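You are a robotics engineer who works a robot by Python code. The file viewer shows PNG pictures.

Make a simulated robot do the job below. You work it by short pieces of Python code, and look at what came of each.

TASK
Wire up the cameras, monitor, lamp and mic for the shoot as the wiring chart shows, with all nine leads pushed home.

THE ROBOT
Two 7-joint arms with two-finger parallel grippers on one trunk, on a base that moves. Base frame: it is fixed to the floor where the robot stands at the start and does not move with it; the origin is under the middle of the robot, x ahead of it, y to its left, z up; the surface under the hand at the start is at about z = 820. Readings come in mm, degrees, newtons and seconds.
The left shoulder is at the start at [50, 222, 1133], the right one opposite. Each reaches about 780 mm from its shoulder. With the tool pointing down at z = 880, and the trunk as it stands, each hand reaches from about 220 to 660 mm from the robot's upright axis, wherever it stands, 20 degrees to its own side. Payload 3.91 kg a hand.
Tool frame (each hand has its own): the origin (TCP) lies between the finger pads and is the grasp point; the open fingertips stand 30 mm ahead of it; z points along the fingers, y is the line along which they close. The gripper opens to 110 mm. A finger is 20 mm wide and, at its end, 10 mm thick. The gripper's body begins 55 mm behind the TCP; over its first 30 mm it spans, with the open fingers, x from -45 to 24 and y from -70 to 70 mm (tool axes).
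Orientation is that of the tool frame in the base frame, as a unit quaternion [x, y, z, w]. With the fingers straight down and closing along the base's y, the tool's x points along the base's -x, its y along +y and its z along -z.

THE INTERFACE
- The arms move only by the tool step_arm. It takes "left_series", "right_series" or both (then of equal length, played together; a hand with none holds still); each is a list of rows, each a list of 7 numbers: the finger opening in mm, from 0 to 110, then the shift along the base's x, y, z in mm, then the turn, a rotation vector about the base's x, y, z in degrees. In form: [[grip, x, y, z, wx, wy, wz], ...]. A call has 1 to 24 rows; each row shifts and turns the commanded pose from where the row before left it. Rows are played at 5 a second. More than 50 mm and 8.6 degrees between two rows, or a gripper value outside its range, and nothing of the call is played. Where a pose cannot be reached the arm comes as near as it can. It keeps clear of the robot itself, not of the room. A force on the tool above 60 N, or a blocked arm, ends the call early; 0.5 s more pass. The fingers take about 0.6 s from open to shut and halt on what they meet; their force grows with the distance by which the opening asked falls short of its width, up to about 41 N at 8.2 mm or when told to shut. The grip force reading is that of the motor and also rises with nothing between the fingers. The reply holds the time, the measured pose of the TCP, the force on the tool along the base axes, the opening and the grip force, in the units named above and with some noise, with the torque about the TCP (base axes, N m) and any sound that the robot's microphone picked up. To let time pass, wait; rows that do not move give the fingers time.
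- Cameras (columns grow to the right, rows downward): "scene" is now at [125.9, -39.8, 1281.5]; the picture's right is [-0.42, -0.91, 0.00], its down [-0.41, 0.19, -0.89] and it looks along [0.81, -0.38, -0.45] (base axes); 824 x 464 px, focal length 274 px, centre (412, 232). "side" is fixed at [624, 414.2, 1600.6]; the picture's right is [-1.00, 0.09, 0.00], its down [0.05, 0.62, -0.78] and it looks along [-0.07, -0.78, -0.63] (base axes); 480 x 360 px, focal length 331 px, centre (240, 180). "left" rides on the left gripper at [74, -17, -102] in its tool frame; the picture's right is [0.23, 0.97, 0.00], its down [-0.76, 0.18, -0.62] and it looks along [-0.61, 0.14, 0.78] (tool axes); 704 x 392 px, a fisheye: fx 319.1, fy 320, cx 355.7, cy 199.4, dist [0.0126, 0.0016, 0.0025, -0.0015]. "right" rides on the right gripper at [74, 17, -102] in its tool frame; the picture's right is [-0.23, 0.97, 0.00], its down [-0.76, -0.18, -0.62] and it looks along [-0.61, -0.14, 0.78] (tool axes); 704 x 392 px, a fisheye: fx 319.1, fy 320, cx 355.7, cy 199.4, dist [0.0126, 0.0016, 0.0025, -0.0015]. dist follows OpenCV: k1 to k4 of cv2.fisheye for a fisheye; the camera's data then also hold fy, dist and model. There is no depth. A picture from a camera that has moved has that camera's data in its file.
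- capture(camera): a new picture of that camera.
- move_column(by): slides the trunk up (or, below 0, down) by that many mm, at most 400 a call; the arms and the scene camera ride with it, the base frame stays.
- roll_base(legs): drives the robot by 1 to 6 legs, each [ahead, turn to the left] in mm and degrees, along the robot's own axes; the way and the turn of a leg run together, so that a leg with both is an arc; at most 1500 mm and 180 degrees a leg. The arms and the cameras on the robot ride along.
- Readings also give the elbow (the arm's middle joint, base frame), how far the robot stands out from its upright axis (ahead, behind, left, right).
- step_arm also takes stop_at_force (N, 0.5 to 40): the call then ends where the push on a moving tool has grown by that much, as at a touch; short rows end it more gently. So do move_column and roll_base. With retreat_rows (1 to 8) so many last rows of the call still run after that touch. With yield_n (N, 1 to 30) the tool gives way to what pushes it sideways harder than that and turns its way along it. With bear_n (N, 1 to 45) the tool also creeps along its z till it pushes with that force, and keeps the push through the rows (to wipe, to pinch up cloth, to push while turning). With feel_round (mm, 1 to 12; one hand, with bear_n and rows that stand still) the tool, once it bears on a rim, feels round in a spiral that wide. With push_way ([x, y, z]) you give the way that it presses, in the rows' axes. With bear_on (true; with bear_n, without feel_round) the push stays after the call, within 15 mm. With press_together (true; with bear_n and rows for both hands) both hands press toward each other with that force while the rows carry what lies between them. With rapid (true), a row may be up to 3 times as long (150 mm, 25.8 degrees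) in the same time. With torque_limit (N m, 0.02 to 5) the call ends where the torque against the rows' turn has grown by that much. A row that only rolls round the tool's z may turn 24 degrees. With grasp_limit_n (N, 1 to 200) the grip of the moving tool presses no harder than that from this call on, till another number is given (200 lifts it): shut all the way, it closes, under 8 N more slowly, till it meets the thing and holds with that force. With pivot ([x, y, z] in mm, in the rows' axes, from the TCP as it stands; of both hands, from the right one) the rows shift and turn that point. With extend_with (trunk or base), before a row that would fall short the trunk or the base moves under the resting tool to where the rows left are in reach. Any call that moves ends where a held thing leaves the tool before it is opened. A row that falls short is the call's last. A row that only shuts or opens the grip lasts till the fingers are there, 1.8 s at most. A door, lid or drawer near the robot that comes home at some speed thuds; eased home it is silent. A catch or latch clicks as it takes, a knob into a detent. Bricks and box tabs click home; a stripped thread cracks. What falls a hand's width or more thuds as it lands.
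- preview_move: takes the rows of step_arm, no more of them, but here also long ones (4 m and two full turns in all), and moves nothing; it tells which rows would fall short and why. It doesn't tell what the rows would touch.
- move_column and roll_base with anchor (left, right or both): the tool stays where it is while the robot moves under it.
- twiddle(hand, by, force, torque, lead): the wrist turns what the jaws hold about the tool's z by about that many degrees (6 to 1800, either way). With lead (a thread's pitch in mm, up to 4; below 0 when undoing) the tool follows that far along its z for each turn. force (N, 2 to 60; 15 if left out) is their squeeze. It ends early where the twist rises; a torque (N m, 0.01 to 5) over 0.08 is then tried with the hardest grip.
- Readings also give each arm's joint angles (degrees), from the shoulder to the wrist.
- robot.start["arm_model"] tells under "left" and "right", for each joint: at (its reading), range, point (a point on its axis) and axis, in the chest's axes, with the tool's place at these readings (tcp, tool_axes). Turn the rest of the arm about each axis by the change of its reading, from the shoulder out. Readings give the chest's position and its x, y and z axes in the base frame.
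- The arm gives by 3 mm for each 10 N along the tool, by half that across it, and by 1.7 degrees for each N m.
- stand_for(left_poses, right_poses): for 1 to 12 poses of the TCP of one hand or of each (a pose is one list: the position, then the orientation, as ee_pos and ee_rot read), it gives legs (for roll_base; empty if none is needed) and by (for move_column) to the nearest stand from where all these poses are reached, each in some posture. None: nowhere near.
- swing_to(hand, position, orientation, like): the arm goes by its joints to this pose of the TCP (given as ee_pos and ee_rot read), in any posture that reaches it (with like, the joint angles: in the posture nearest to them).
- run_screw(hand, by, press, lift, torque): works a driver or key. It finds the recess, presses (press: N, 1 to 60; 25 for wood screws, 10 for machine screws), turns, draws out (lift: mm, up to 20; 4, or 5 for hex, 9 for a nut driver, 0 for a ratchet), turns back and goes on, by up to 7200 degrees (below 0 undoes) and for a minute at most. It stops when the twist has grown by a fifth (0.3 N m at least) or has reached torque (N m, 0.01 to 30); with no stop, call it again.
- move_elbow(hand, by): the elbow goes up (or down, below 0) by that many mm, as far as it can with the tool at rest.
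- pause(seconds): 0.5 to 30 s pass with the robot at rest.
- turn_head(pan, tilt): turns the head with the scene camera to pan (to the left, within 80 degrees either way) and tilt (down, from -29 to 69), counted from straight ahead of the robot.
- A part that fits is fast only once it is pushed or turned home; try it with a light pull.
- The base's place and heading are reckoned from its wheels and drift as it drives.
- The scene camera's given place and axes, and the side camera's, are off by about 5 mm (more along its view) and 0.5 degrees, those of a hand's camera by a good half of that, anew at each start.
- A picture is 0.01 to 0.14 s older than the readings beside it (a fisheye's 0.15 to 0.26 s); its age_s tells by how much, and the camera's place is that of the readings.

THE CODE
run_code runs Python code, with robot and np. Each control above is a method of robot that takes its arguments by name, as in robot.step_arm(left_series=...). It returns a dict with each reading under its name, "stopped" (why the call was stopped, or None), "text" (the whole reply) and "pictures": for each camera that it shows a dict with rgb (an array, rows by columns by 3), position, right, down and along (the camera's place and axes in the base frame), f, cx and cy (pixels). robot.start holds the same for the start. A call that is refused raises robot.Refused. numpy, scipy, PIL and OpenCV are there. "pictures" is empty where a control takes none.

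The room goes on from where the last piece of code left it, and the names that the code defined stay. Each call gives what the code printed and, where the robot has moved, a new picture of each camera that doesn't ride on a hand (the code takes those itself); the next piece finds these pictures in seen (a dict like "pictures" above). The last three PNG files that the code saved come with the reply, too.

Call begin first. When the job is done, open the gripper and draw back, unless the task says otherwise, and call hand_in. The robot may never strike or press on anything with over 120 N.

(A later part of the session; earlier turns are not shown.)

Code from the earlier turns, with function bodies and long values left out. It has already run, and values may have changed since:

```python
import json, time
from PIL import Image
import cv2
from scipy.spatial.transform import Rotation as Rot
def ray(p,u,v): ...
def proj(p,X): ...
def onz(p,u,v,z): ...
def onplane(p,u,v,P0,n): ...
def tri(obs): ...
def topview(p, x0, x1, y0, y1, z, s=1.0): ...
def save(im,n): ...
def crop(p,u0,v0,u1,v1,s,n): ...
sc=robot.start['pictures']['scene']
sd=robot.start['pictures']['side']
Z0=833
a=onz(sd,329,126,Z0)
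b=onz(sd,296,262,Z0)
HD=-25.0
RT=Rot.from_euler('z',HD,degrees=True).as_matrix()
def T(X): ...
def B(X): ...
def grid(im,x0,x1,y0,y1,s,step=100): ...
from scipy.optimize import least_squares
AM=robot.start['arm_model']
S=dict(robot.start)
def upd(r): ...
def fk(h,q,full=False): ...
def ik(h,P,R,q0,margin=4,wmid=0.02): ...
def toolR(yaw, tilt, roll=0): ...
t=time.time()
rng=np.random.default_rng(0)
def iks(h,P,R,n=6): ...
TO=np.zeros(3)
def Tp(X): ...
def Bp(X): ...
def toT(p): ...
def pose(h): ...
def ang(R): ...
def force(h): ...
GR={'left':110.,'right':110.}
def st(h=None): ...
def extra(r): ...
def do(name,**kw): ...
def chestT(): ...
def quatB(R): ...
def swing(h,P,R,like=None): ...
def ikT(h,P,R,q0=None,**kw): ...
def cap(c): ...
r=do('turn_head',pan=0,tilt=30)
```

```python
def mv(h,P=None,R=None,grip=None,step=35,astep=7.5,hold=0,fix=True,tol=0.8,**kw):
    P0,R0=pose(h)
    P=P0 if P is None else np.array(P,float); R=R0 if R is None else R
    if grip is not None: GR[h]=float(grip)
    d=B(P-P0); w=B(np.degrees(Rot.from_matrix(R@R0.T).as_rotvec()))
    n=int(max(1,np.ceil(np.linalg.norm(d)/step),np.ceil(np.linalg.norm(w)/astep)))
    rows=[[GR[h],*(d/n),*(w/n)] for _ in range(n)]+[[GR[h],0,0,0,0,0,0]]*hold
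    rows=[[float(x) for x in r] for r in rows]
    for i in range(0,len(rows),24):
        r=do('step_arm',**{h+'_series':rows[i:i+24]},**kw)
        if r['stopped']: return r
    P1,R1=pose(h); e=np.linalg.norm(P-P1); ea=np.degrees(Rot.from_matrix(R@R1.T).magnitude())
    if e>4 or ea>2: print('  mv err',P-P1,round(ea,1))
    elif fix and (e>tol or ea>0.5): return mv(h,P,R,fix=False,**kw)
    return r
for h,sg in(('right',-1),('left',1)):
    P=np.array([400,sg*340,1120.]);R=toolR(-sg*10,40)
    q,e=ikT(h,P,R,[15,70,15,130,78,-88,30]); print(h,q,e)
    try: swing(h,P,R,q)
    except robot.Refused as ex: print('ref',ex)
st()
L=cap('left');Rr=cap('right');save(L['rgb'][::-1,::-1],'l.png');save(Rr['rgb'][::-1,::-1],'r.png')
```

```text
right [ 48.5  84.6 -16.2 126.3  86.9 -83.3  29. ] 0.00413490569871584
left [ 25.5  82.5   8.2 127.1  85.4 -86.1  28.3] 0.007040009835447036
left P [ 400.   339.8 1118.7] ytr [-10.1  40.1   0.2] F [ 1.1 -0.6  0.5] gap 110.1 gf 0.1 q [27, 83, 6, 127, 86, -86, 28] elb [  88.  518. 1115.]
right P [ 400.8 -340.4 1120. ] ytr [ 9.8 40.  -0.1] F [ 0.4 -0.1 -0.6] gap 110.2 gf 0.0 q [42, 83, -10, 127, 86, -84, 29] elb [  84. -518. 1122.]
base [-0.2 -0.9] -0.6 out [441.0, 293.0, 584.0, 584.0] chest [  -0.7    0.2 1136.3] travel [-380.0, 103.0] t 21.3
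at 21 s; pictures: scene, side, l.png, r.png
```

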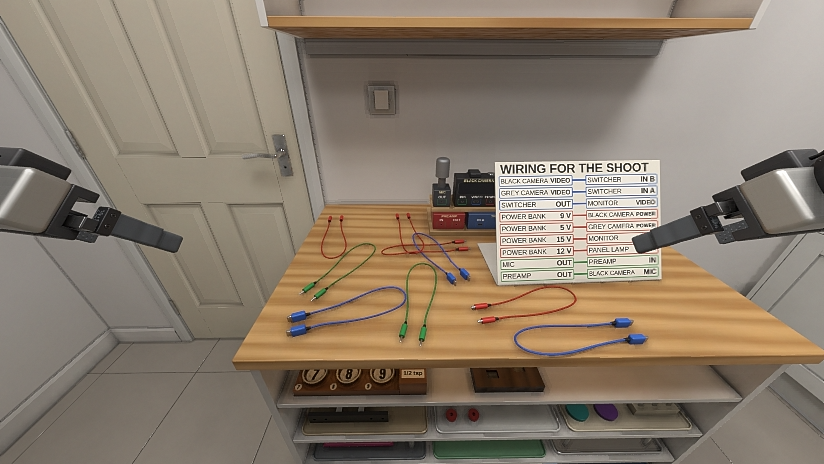

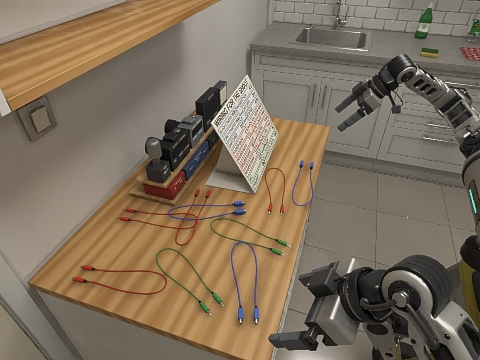

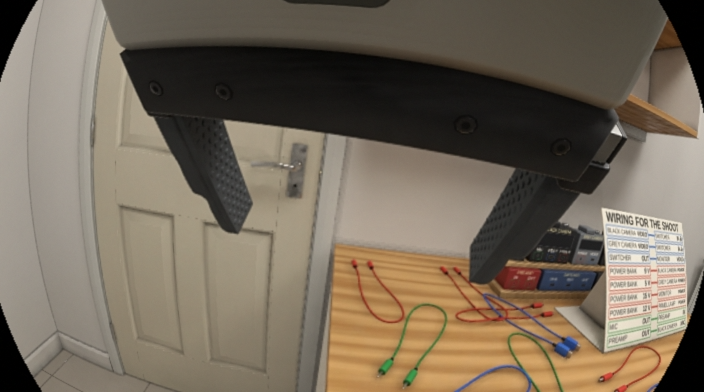

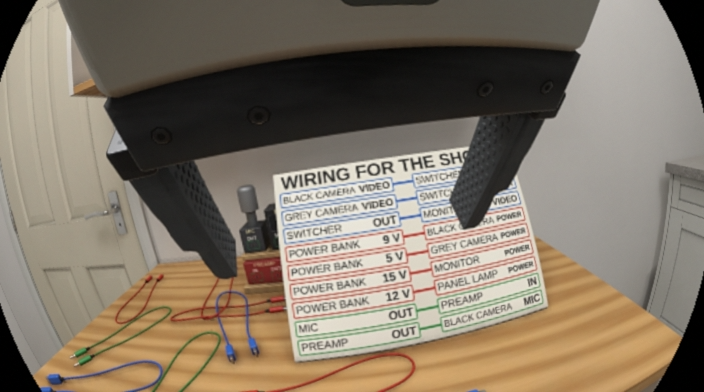

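```python
def mv2(PL,RL,PR,RR,gl=None,gr=None,step=35,astep=7.5,hold=0,**kw):
    out={};n=1;D={}
    for h,P,R,g in(('left',PL,RL,gl),('right',PR,RR,gr)):
        P0,R0=pose(h); P=P0 if P is None else np.array(P,float); R=R0 if R is None else R
        if g is not None: GR[h]=float(g)
        d=B(P-P0); w=B(np.degrees(Rot.from_matrix(R@R0.T).as_rotvec())); D[h]=(d,w)
        n=int(max(n,np.ceil(np.linalg.norm(d)/step),np.ceil(np.linalg.norm(w)/astep)))
    for h in D:
        d,w=D[h]; out[h]=[[float(x) for x in [GR[h],*(d/n),*(w/n)]] for _ in range(n)]+[[GR[h],0,0,0,0,0,0]]*hold
    for i in range(0,n+hold,24):
        r=do('step_arm',left_series=out['left'][i:i+24],right_series=out['right'][i:i+24],**kw)
        if r['stopped']: return r
    return r
mv2([130,560,900],toolR(-60,10),[130,-560,900],toolR(60,10))
st()
L=cap('left');Rr=cap('right');save(L['rgb'][::-1,::-1],'l.png');save(Rr['rgb'][::-1,::-1],'r.png')
```

```text
>> None | left joints allow a turn about the tool's z of: [80.0, -260.0] | right joints allow a turn about the tool's z of: [300.0, -80.0]
left P [129.7 559.4 901.8] ytr [-59.5  10.3   0.1] F [-0.3  0.4  0. ] gap 110.1 gf 0.1 q [-55, 41, 76, 108, 78, -107, -87] elb [-118.  432. 1009.]
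right P [ 127.9 -559.2  900.5] ytr [60.4 10.1  0. ] F [ 0.5 -0.2  0.5] gap 110.2 gf 0.2 q [62, 130, -92, 108, 112, -62, -91] elb [-110. -462. 1221.]
base [-0.2 -0.9] -0.6 out [293.0, 293.0, 656.0, 655.0] chest [  -0.3   -0.3 1137.4] travel [-380.0, 103.0] t 24.4
at 24 s; pictures: scene, side, l.png, r.png
```

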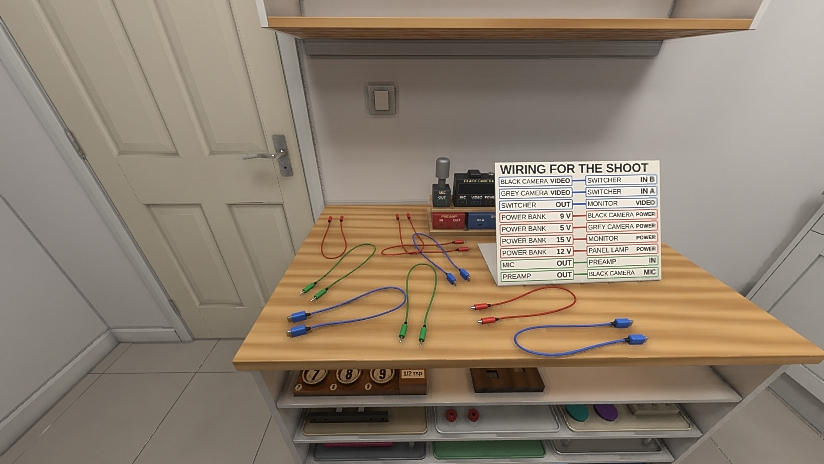

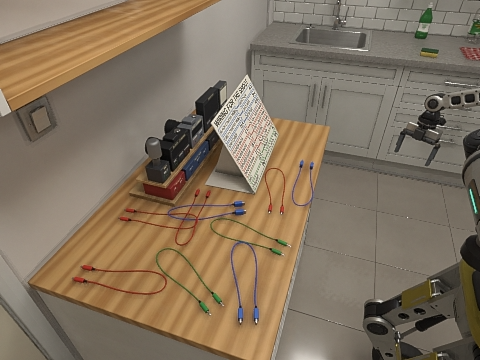

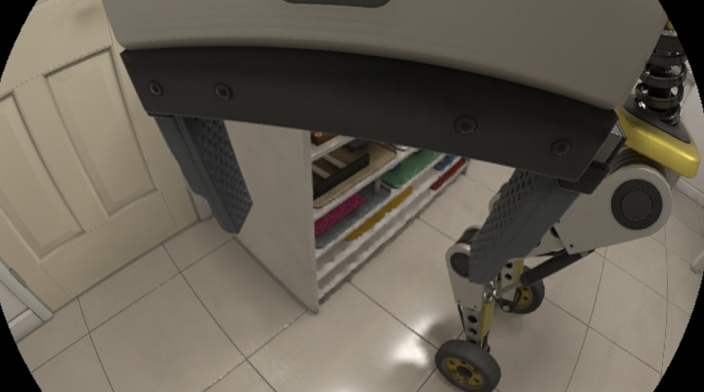

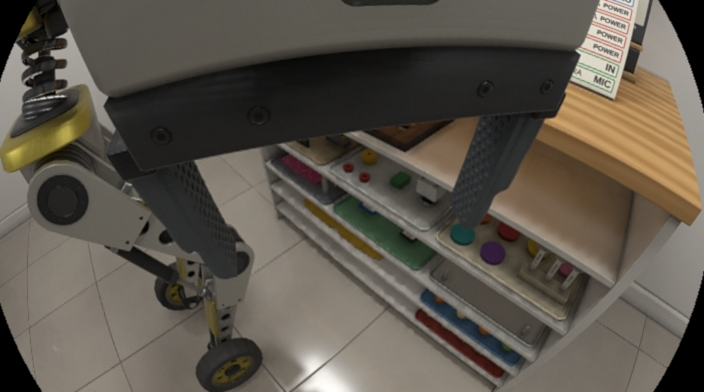

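```python
def fl(u,v): return 703-u,391-v
print(onz(L,*fl(318,312),0), onz(L,*fl(466,165),0), onz(Rr,*fl(497,388),0), onz(Rr,*fl(277,218),0))
print('wheels',onz(L,*fl(468,368),80),onz(Rr,*fl(229,365),80))
sc2=toT(seen['scene']); sd2=toT(seen['side'])
print(tri([(sc2,279,399),(L,*fl(313,163))]))
crop(sc2,200,330,824,464,2,'c.png')
Image.fromarray(L['rgb'][::-1,::-1]).crop((200,100,600,392)).resize((1200,876),Image.LANCZOS).save('l.png')
print(robot.stand_for(right_poses=[[*Bp([870,-400,890]),*quatB(toolR(0,45))]])['text'])
print(robot.stand_for(right_poses=[[*Bp([870,-400,890]),*quatB(toolR(0,30))]])['text'])
```

```text
[457.1 308.5   0. ] [ 498.9 -845.8    0. ] [ 505.7 -773.     0. ] [456.7 311.8   0. ]
wheels [-38.1 174.   80. ] [ -36.4 -168.8   80. ]
(array([480.1, 296.7, 615.6]), [10.083624767130212, 10.214000408788038])
legs: [[0.0, -45.0], [212.1, 0.0], [0.0, 75.0]]
by: 0.0
legs: [[0.0, -56.3], [270.4, 0.0], [0.0, 86.3]]
by: -100.0
at 24 s; pictures: scene, side, c.png, l.png
```

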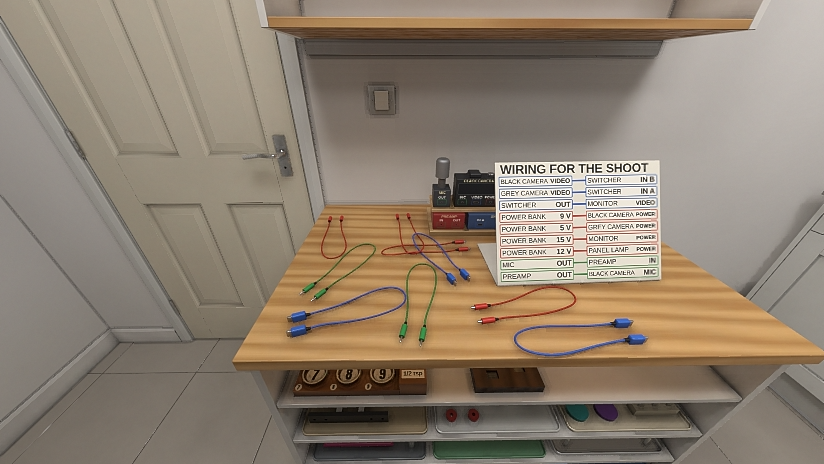

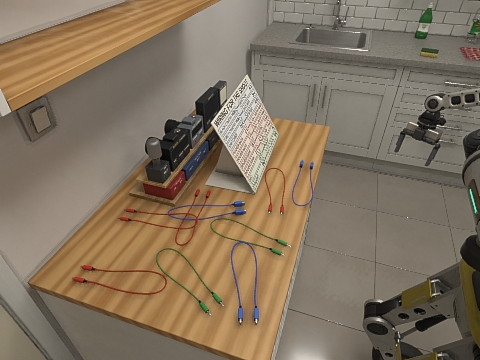

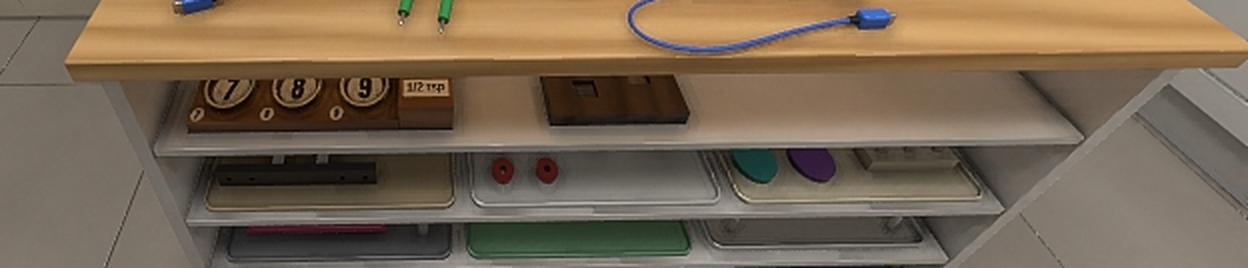

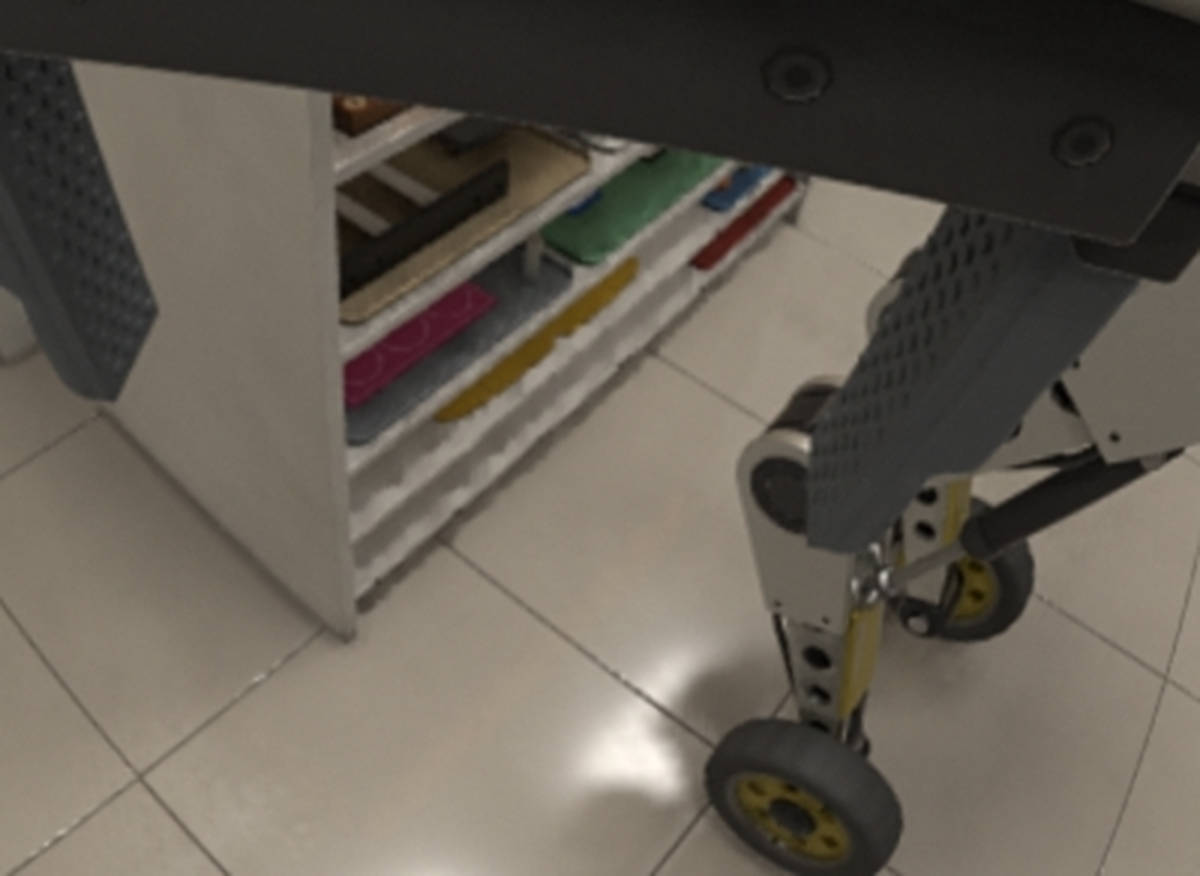

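```python
def extra(r):
    std=('clock','left_','right_','trunk travel','robot x','stands out','chest','head pan','left joints allow','right joints allow')
    t=[l for l in r['text'].split('\n') if not l.startswith(std) and l.strip()]
    if t or r.get('stopped'): print('  >>',r.get('stopped'),'|',' | '.join(t))
r=do('move_column',by=-100); print(S['stands out'],S['chest position'])
r=do('move_column',by=100); print(S['stands out'],S['chest position'])
def basepose():
    x,y,hd=S['robot x, y, heading']; return Tp([x,y,0]),hd-HD
def rel(P):
    b,hd=basepose(); return b+Rot.from_euler('z',hd,degrees=True).apply(P)
QH=[30,83,5,127,86,-85,28]
def home(h,z=1120):
    sg=1 if h=='left' else -1
    b,hd=basepose()
    P=rel([400,sg*340,z]);R=toolR(hd-sg*10,40)
    q,e=ikT(h,P,R,QH)
    return swing(h,P,R,q)
mv2([200,540,1100],toolR(-30,30),[200,-540,1100],toolR(30,30))
home('left');home('right')
do('roll_base',legs=[[130,0]]); do('turn_head',pan=0,tilt=42); st()
```

```text
[293.0, 293.0, 656.0, 654.0] [-0.3, -0.2, 1039.5]
[293.0, 293.0, 656.0, 654.0] [0.1, 0.4, 1136.0]
left P [ 533.7  333.8 1120.3] ytr [-10.4  39.7   0. ] F [0.3 1.2 0.1] gap 110.1 gf 0.0 q [39, 88, -9, 127, 88, -80, 30] elb [ 210.  518. 1143.]
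right P [ 526.9 -347.  1120.9] ytr [ 9.5 39.7  0.1] F [-0.  -0.7 -0.5] gap 110.2 gf 0.1 q [33, 87, -2, 127, 88, -80, 29] elb [ 201. -522. 1137.]
base [127.8  -4.1] -0.6 out [437.0, 293.0, 583.0, 583.0] chest [ 131.4   -0.5 1140.3] travel [-382.0, 101.0] t 38.9
at 39 s; pictures: scene, side
```

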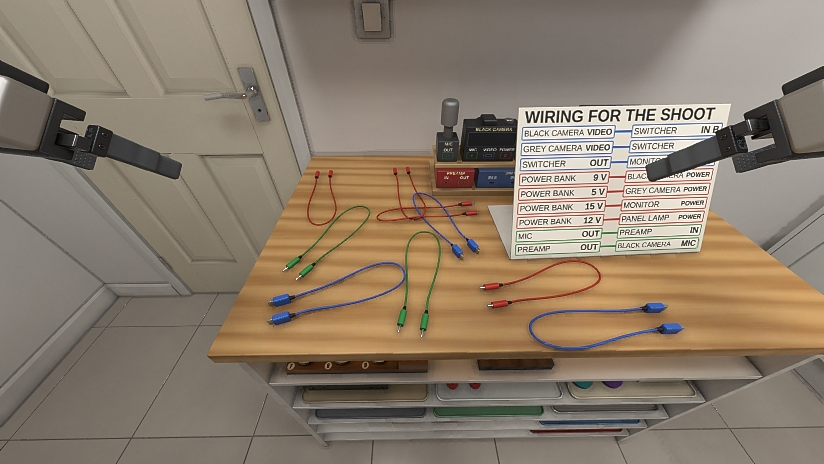

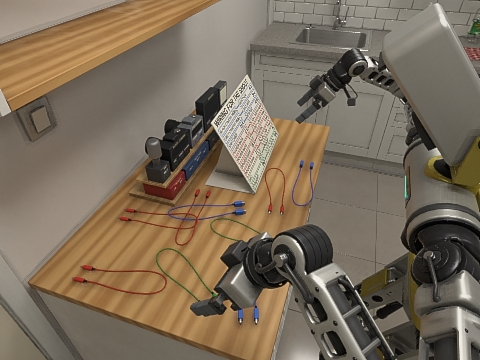

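```python
def show(p,n,box=None,s=2):
    im=Image.fromarray(p['rgb'][::-1,::-1] if p.get('model') else p['rgb'])
    if box: im=im.crop(box)
    im.resize((int(im.width*s),int(im.height*s)),Image.LANCZOS).save(n)
def frontview(p,x,y0,y1,z0,z1,s=4):
    ys=np.arange(y1,y0,-1/s); zs=np.arange(z1,z0,-1/s); Y,Z=np.meshgrid(ys,zs)
    uv=proj(p,np.stack([np.full_like(Y,x),Y,Z],-1)).astype(np.float32)
    return cv2.remap(p['rgb'],uv[...,0],uv[...,1],cv2.INTER_CUBIC)
mv('left',[650,100,1020],toolR(-20,42))
mv('left',[760,-30,950],toolR(-30,45)); st('left')
A1=cap('left'); show(A1,'a1.png')
mv('left',[790,-60,930],toolR(-55,48)); st('left')
A2=cap('left'); show(A2,'a2.png')
Rr=cap('right'); show(Rr,'r.png')
```

```text
left P [759.9 -29.1 950.3] ytr [-30.   45.3  -0. ] F [0.3 0.5 0. ] gap 110.1 gf 0.0 q [63, 8, -56, 71, 38, -63, 22] elb [ 454.  241. 1014.]
left P [789.3 -59.1 930.1] ytr [-55.   48.    0.4] F [-0.2 -0.4 -0.2] gap 110.1 gf 0.1 q [67, 0, -51, 45, 66, -53, -26] elb [ 460.  203. 1033.]
at 45 s; pictures: scene, side, a1.png, a2.png, r.png
```

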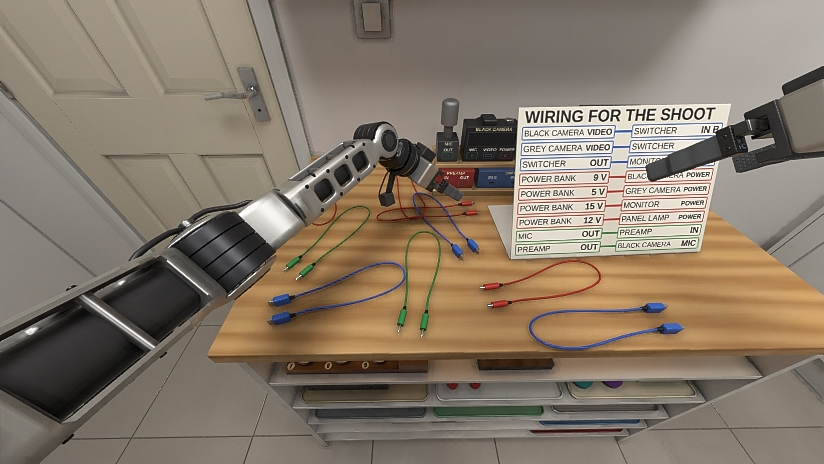

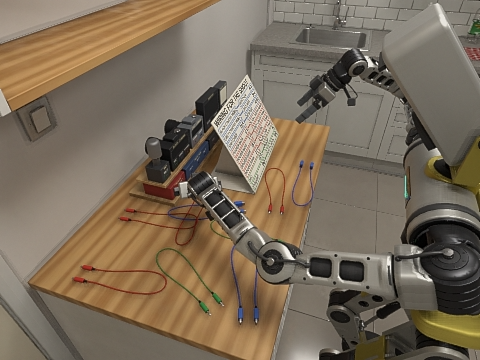

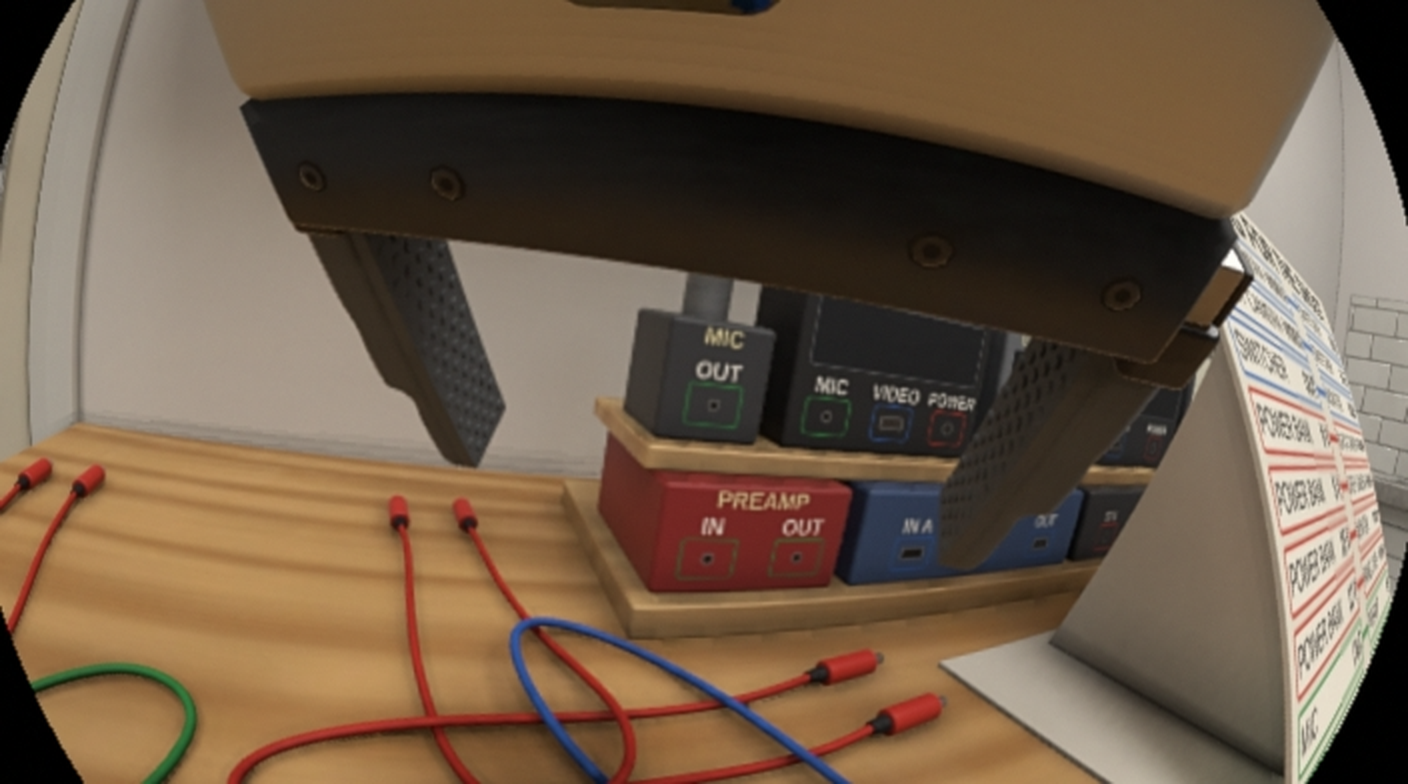

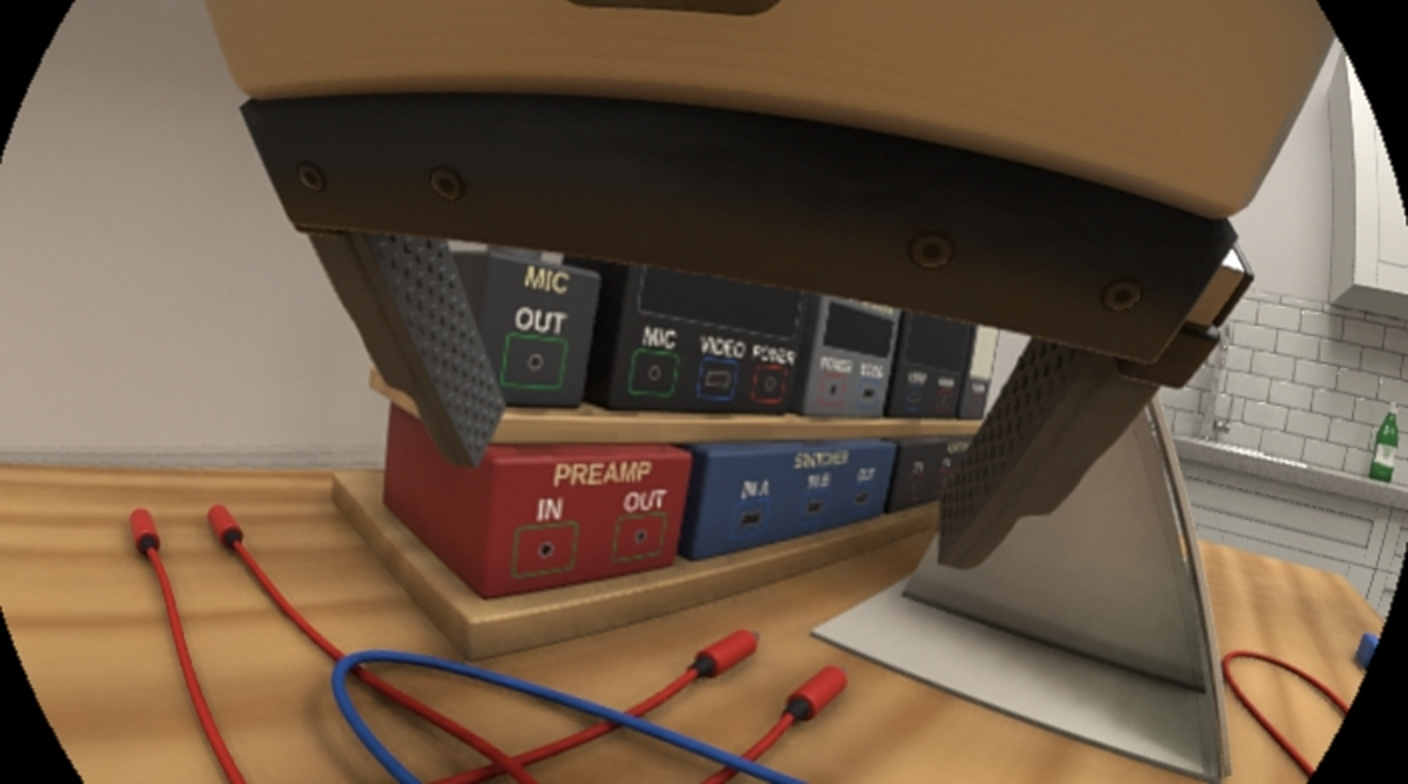

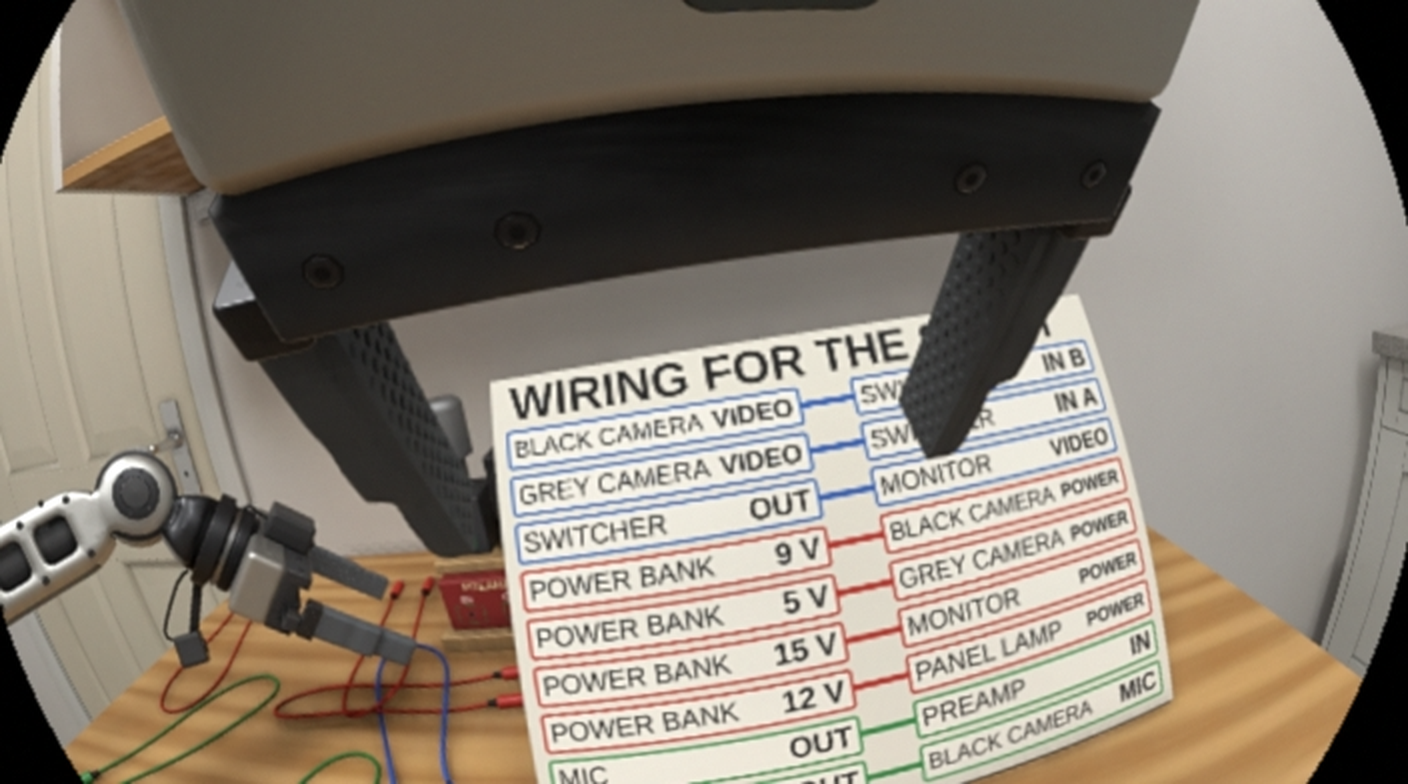

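```python
mv('left',[720,0,980],toolR(-30,40))
mv('left',[620,-70,930],toolR(0,22)); st('left')
A3=cap('left'); show(A3,'a1.png')
mv('left',[560,200,960],toolR(-20,15))
mv('left',[560,255,900],toolR(-50,20)); st('left')
A4=cap('left'); show(A4,'a2.png')
mv('left',[560,255,900],toolR(-50,-5)); st('left')
A5=cap('left'); show(A5,'a3.png')
```

```text
left P [620.8 -70.4 927.6] ytr [-0.3 21.8  0.1] F [-1.  -0.  -0.3] gap 110.1 gf 0.1 q [63, -3, -63, 82, 35, -103, 66] elb [ 449.  184. 1012.]
left P [558.7 254.2 899.4] ytr [-50.3  19.8  -0.3] F [ 0.2 -0.2  0.4] gap 110.1 gf 0.1 q [46, 65, -49, 114, 77, -76, -8] elb [ 293.  484. 1055.]
left P [559.8 254.3 899.9] ytr [-50.   -4.9   0.2] F [0.2 0.6 0.1] gap 110.1 gf 0.2 q [58, 50, -58, 104, 72, -106, -3] elb [ 361.  434. 1040.]
at 57 s; pictures: scene, side, a1.png, a2.png, a3.png
```

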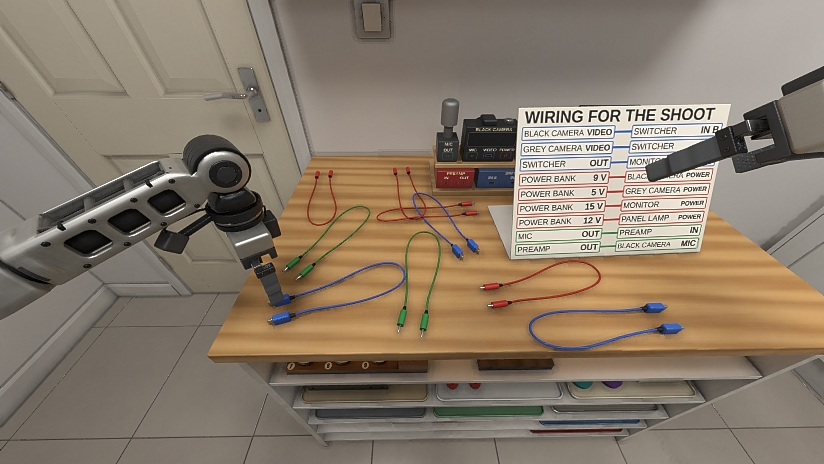

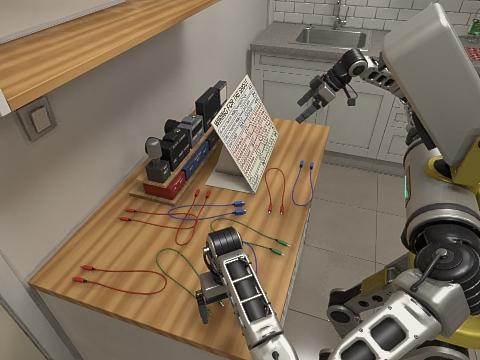

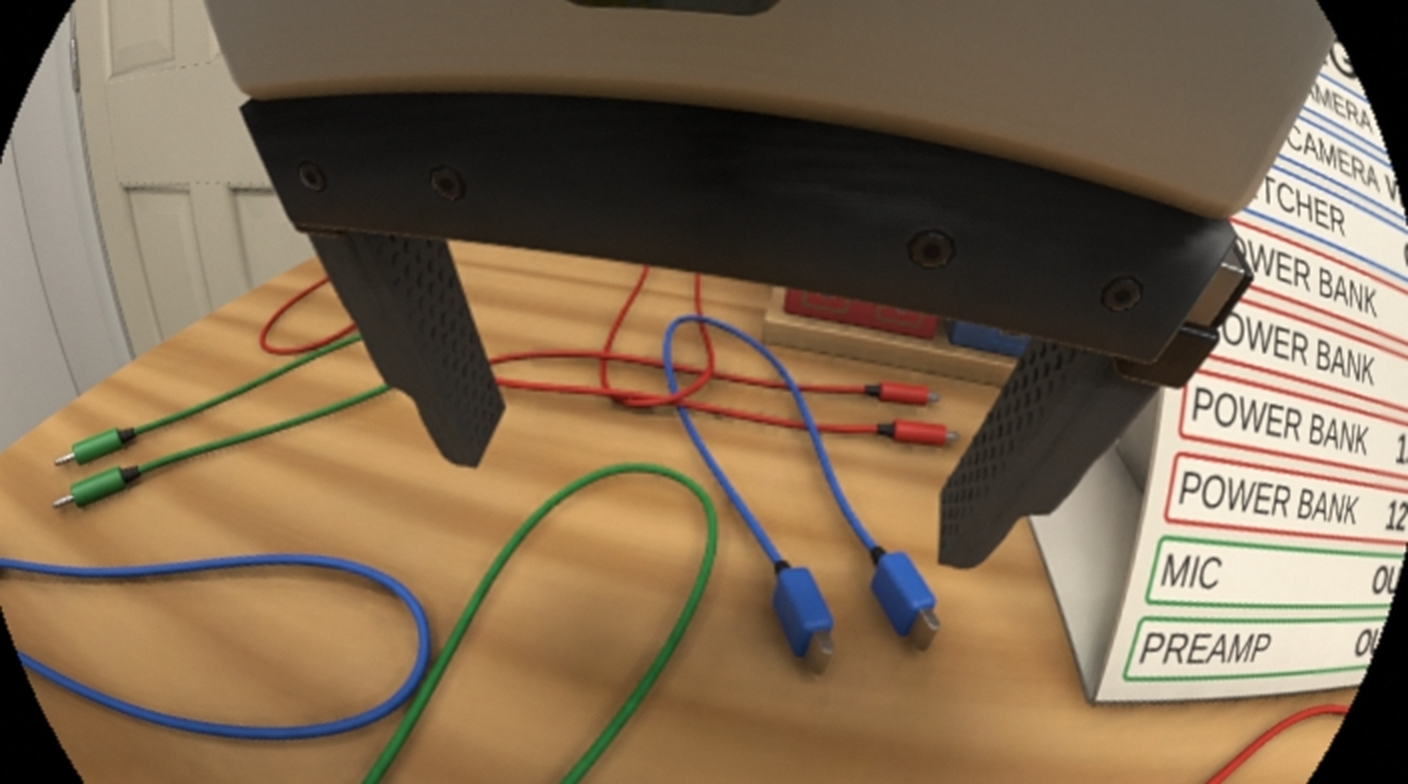

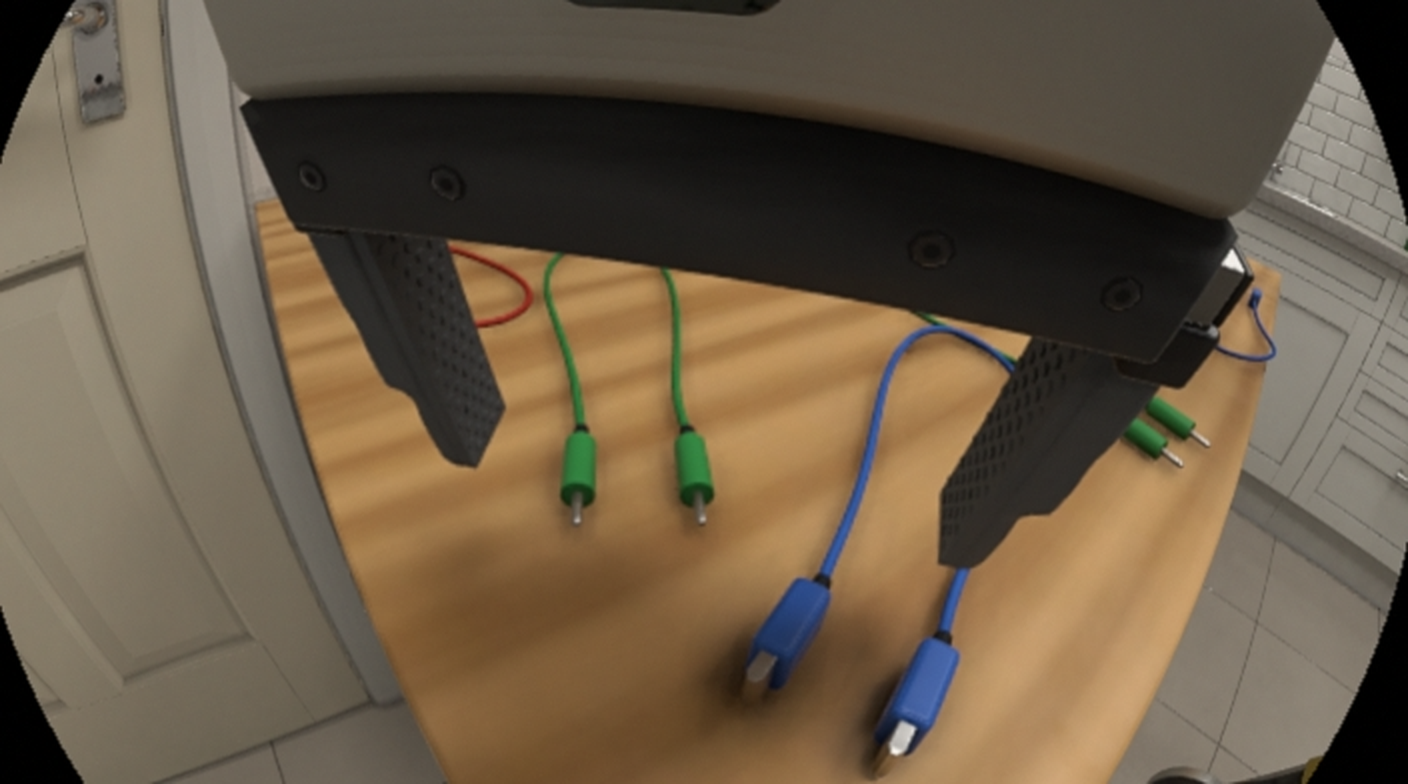

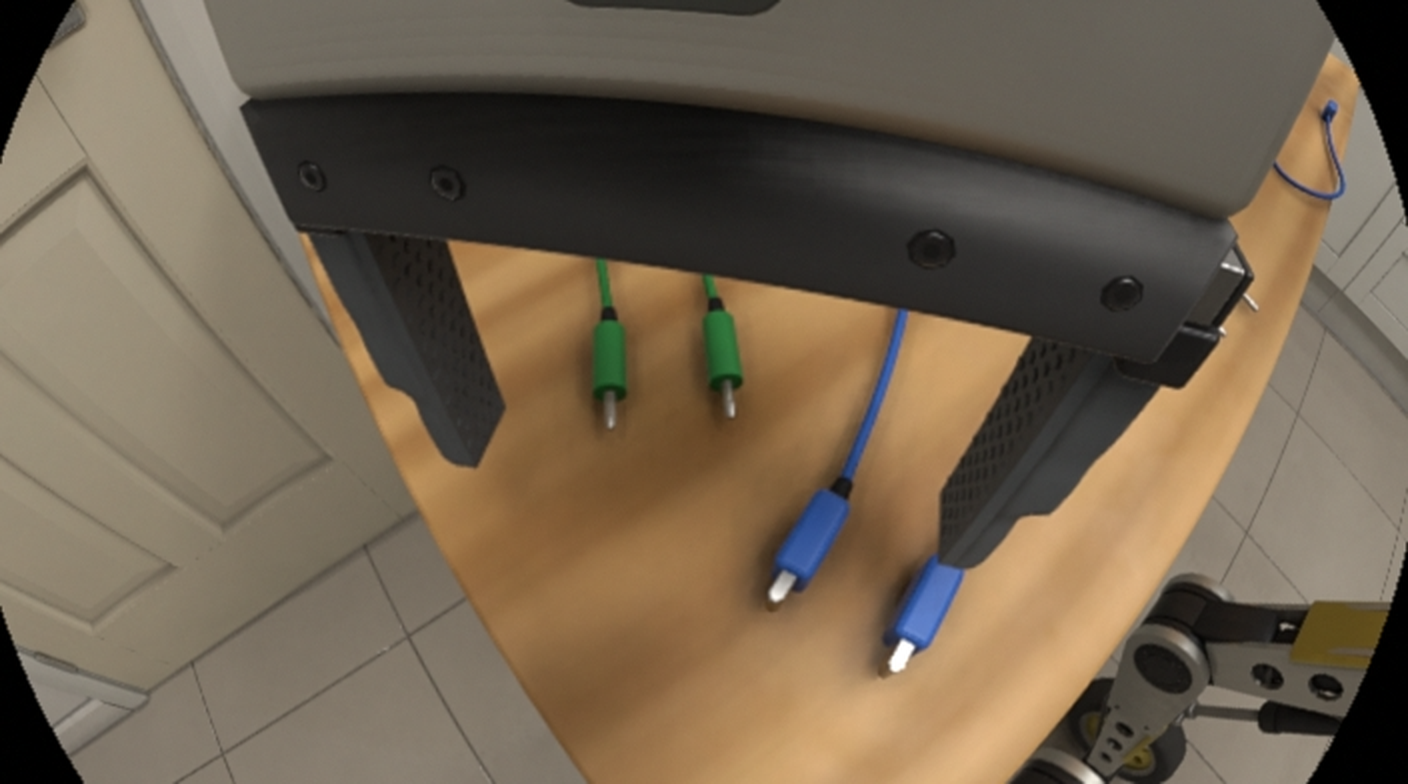

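```python
mv('left',[600,150,930],toolR(-25,0),grip=0)
mv('left',[640,150,885],toolR(-25,0)); st('left')
A6=cap('left'); show(A6,'a1.png')
print([ (tri([(A4,*fl(578/2,520/2)),(A5,*fl(610/2,426/2))])), tri([(A4,*fl(701/2,520/2)),(A5,*fl(730/2,415/2))])])
r=mv('left',[640,150,845],step=3,stop_at_force=2.5,fix=False); st('left')
r=do('pause',seconds=0.6); st('left')
mv('left',[640,150,900]); st('left')
```

```text
left P [640.  149.8 885.5] ytr [-25.4   0.2  -0.2] F [-0.5 -0.1 -0.1] gap 0.0 gf 32.3 q [67, 30, -68, 82, 69, -97, 22] elb [ 434.  352. 1043.]
[(array([607.6, 254.4, 825. ]), [0.5302604199179102, 0.534695585806662]), (array([587.5, 220.1, 823.8]), [0.843973605159056, 0.8474217340810519])]
  >> stopped in row 14 (left hand): the force on the tool changed by as much as was asked; the commanded pose now lies on the row's line, as far along as the tool got | stopped in row 14 (left hand): the force on the tool changed by as much as was asked; the commanded pose now lies on the row's line, as far along as the tool got
left P [640.1 150.3 849.4] ytr [-25.4   0.3  -0. ] F [ 0.4 -0.6 -0.1] gap 0.0 gf 31.4 q [64, 30, -69, 80, 67, -93, 21] elb [ 428.  346. 1029.]
left P [639.2 151.4 851.2] ytr [-25.4   0.5  -0.2] F [ 0.5 -0.4  1. ] gap 0.0 gf 31.9 q [64, 30, -69, 81, 67, -93, 21] elb [ 428.  347. 1030.]
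left P [640.2 149.9 899.4] ytr [-25.6   0.4  -0.1] F [ 0.7 -0.5 -0.7] gap 0.0 gf 31.6 q [68, 30, -66, 83, 70, -99, 23] elb [ 435.  352. 1047.]
at 65 s; pictures: scene, side, a1.png
```

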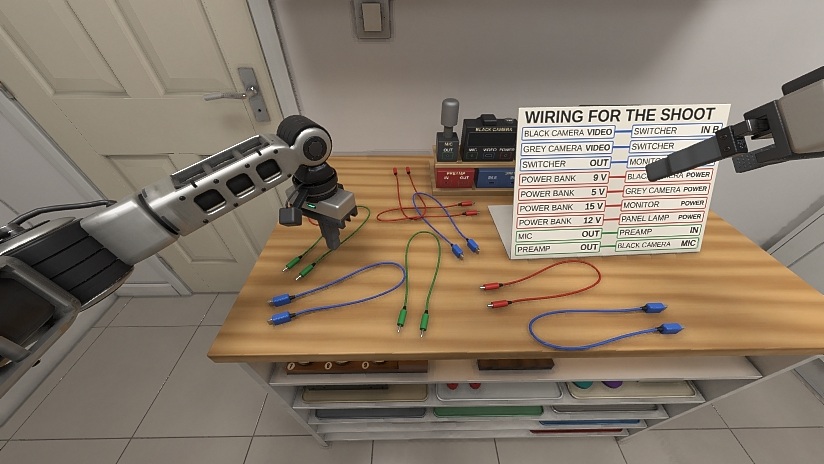

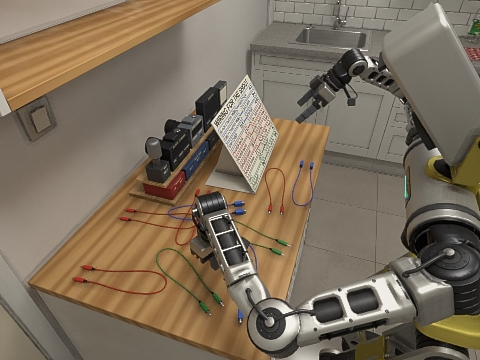

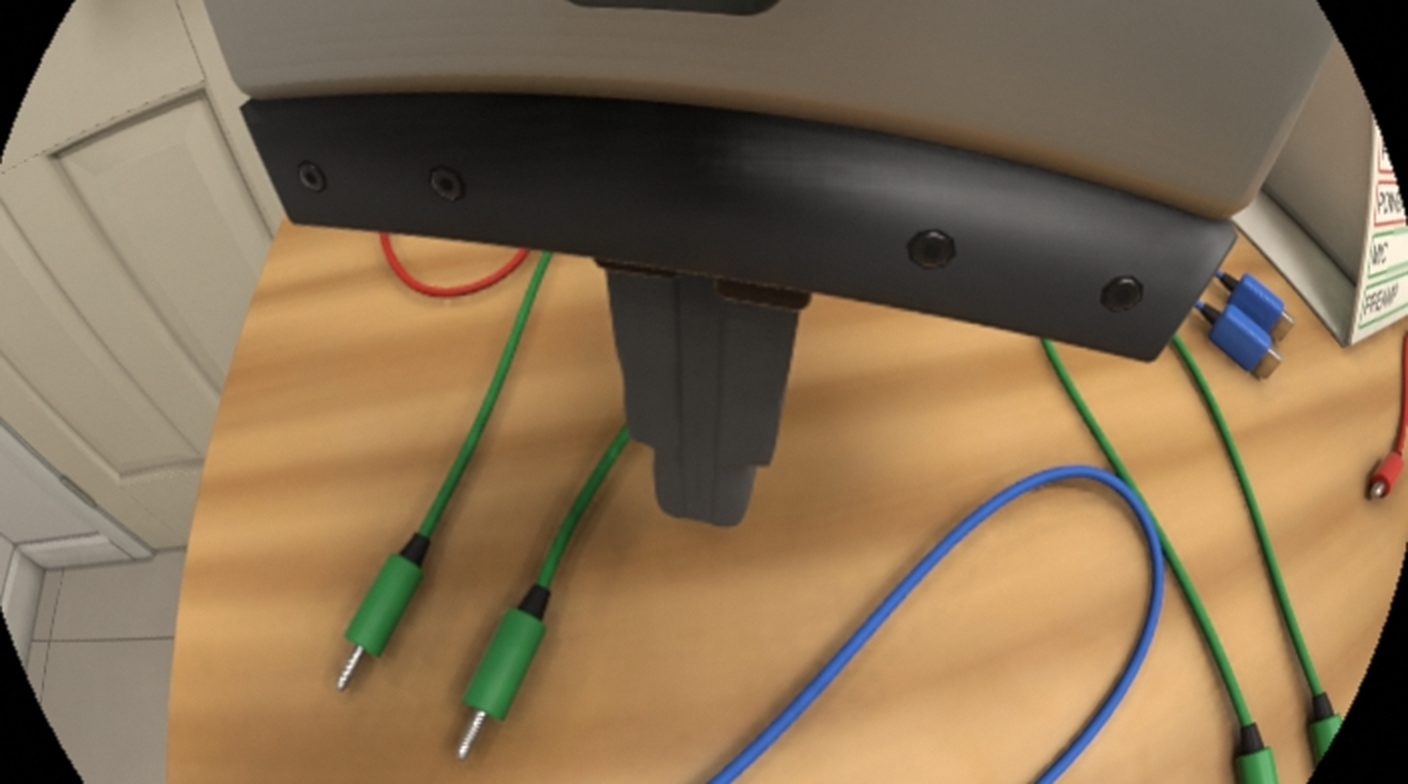

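```python
Z0=820
def f2(u,v): return fl((u-0.5)/2,(v-0.5)/2)
sc3=toT(seen['scene']); sd3=toT(seen['side'])
print('BL',onz(A3,*f2(1093,703),820),onz(A6,*f2(1350,346),820),onz(sc3,510,259.5,820),onz(sd3,255,194,820))
print('backL',onz(A1,*f2(941,664),822),onz(A2,*f2(812,634),822),onz(sc3,488,205,822))
print('gusset',tri([(A1,*f2(1052,642)),(A2,*f2(903,594))]),onz(A2,*f2(1203,690),823))
print('BR',onz(sc3,700,251,820),onz(Rr,*f2(1173,700),820))
print('TL',tri([(sc3,518,107),(Rr,*f2(490,381)),(sd3,211,122)]))
print('TR',tri([(sc3,731,103),(Rr,*f2(1078,295)),(sd3,247,75)]))
print('preIN',tri([(A1,*f2(707,559)),(A2,*f2(545,550))]),'preOUT',tri([(A1,*f2(797,558)),(A2,*f2(641,537))]),'mic',tri([(A1,*f2(713,405)),(A2,*f2(535,362))]))
print('bMIC',tri([(A1,*f2(826,416)),(A2,*f2(654,373))]),'bVID',tri([(A1,*f2(891,423)),(A2,*f2(717,379))]),'bPOW',tri([(A1,*f2(946,428)),(A2,*f2(770,384))]),'INA',tri([(A1,*f2(911,553)),(A2,*f2(752,520))]))
home('left')
sc3=cap('scene')
save(grid(topview(sc3,400,1200,-900,400,Z0+3),400,1200,-900,400,1),'t1.png')
```

```text
BL [ 641.9 -221.3  820. ] [ 643.3 -222.8  820. ] [ 658.  -221.3  820. ] [ 647.1 -217.1  820. ]
backL [ 831.5 -206.8  822. ] [ 827.5 -201.9  822. ] [ 854.8 -215.9  822. ]
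gusset (array([ 821.1, -282. ,  826.7]), [0.7988424647171825, 0.8212228678534642]) [ 653.3 -294.7  823. ]
BR [ 678.4 -655.7  820. ] [ 671.3 -639.4  820. ]
TL (array([ 798.5, -208.5, 1088.8]), [2.7186912268369836, 1.0627614519423603, 1.0065991618427743])
TR (array([ 823. , -634.1, 1085.4]), [6.470170615564833, 1.3310183011079526, 1.5206268439544721])
preIN (array([ 890.7, -101.2,  854.5]), [1.044244920922515, 1.2599652111191826]) preOUT (array([ 886.4, -146.3,  856.6]), [0.8868154566071349, 1.0285037401526025]) mic (array([ 914. , -101.3,  922.4]), [0.26593910373038465, 0.3527034730850729])
bMIC (array([ 911.4, -162.7,  923. ]), [0.38093119616814425, 0.46717053097717026]) bVID (array([ 910.4, -204.7,  923.1]), [0.24652762107355208, 0.31093626613623193]) bPOW (array([ 904.8, -241.2,  924. ]), [0.4551554288204482, 0.5233564065248462]) INA (array([ 880.6, -213.7,  859.4]), [0.9636581516285216, 1.059973666201611])
at 68 s; pictures: scene, side, t1.png
```

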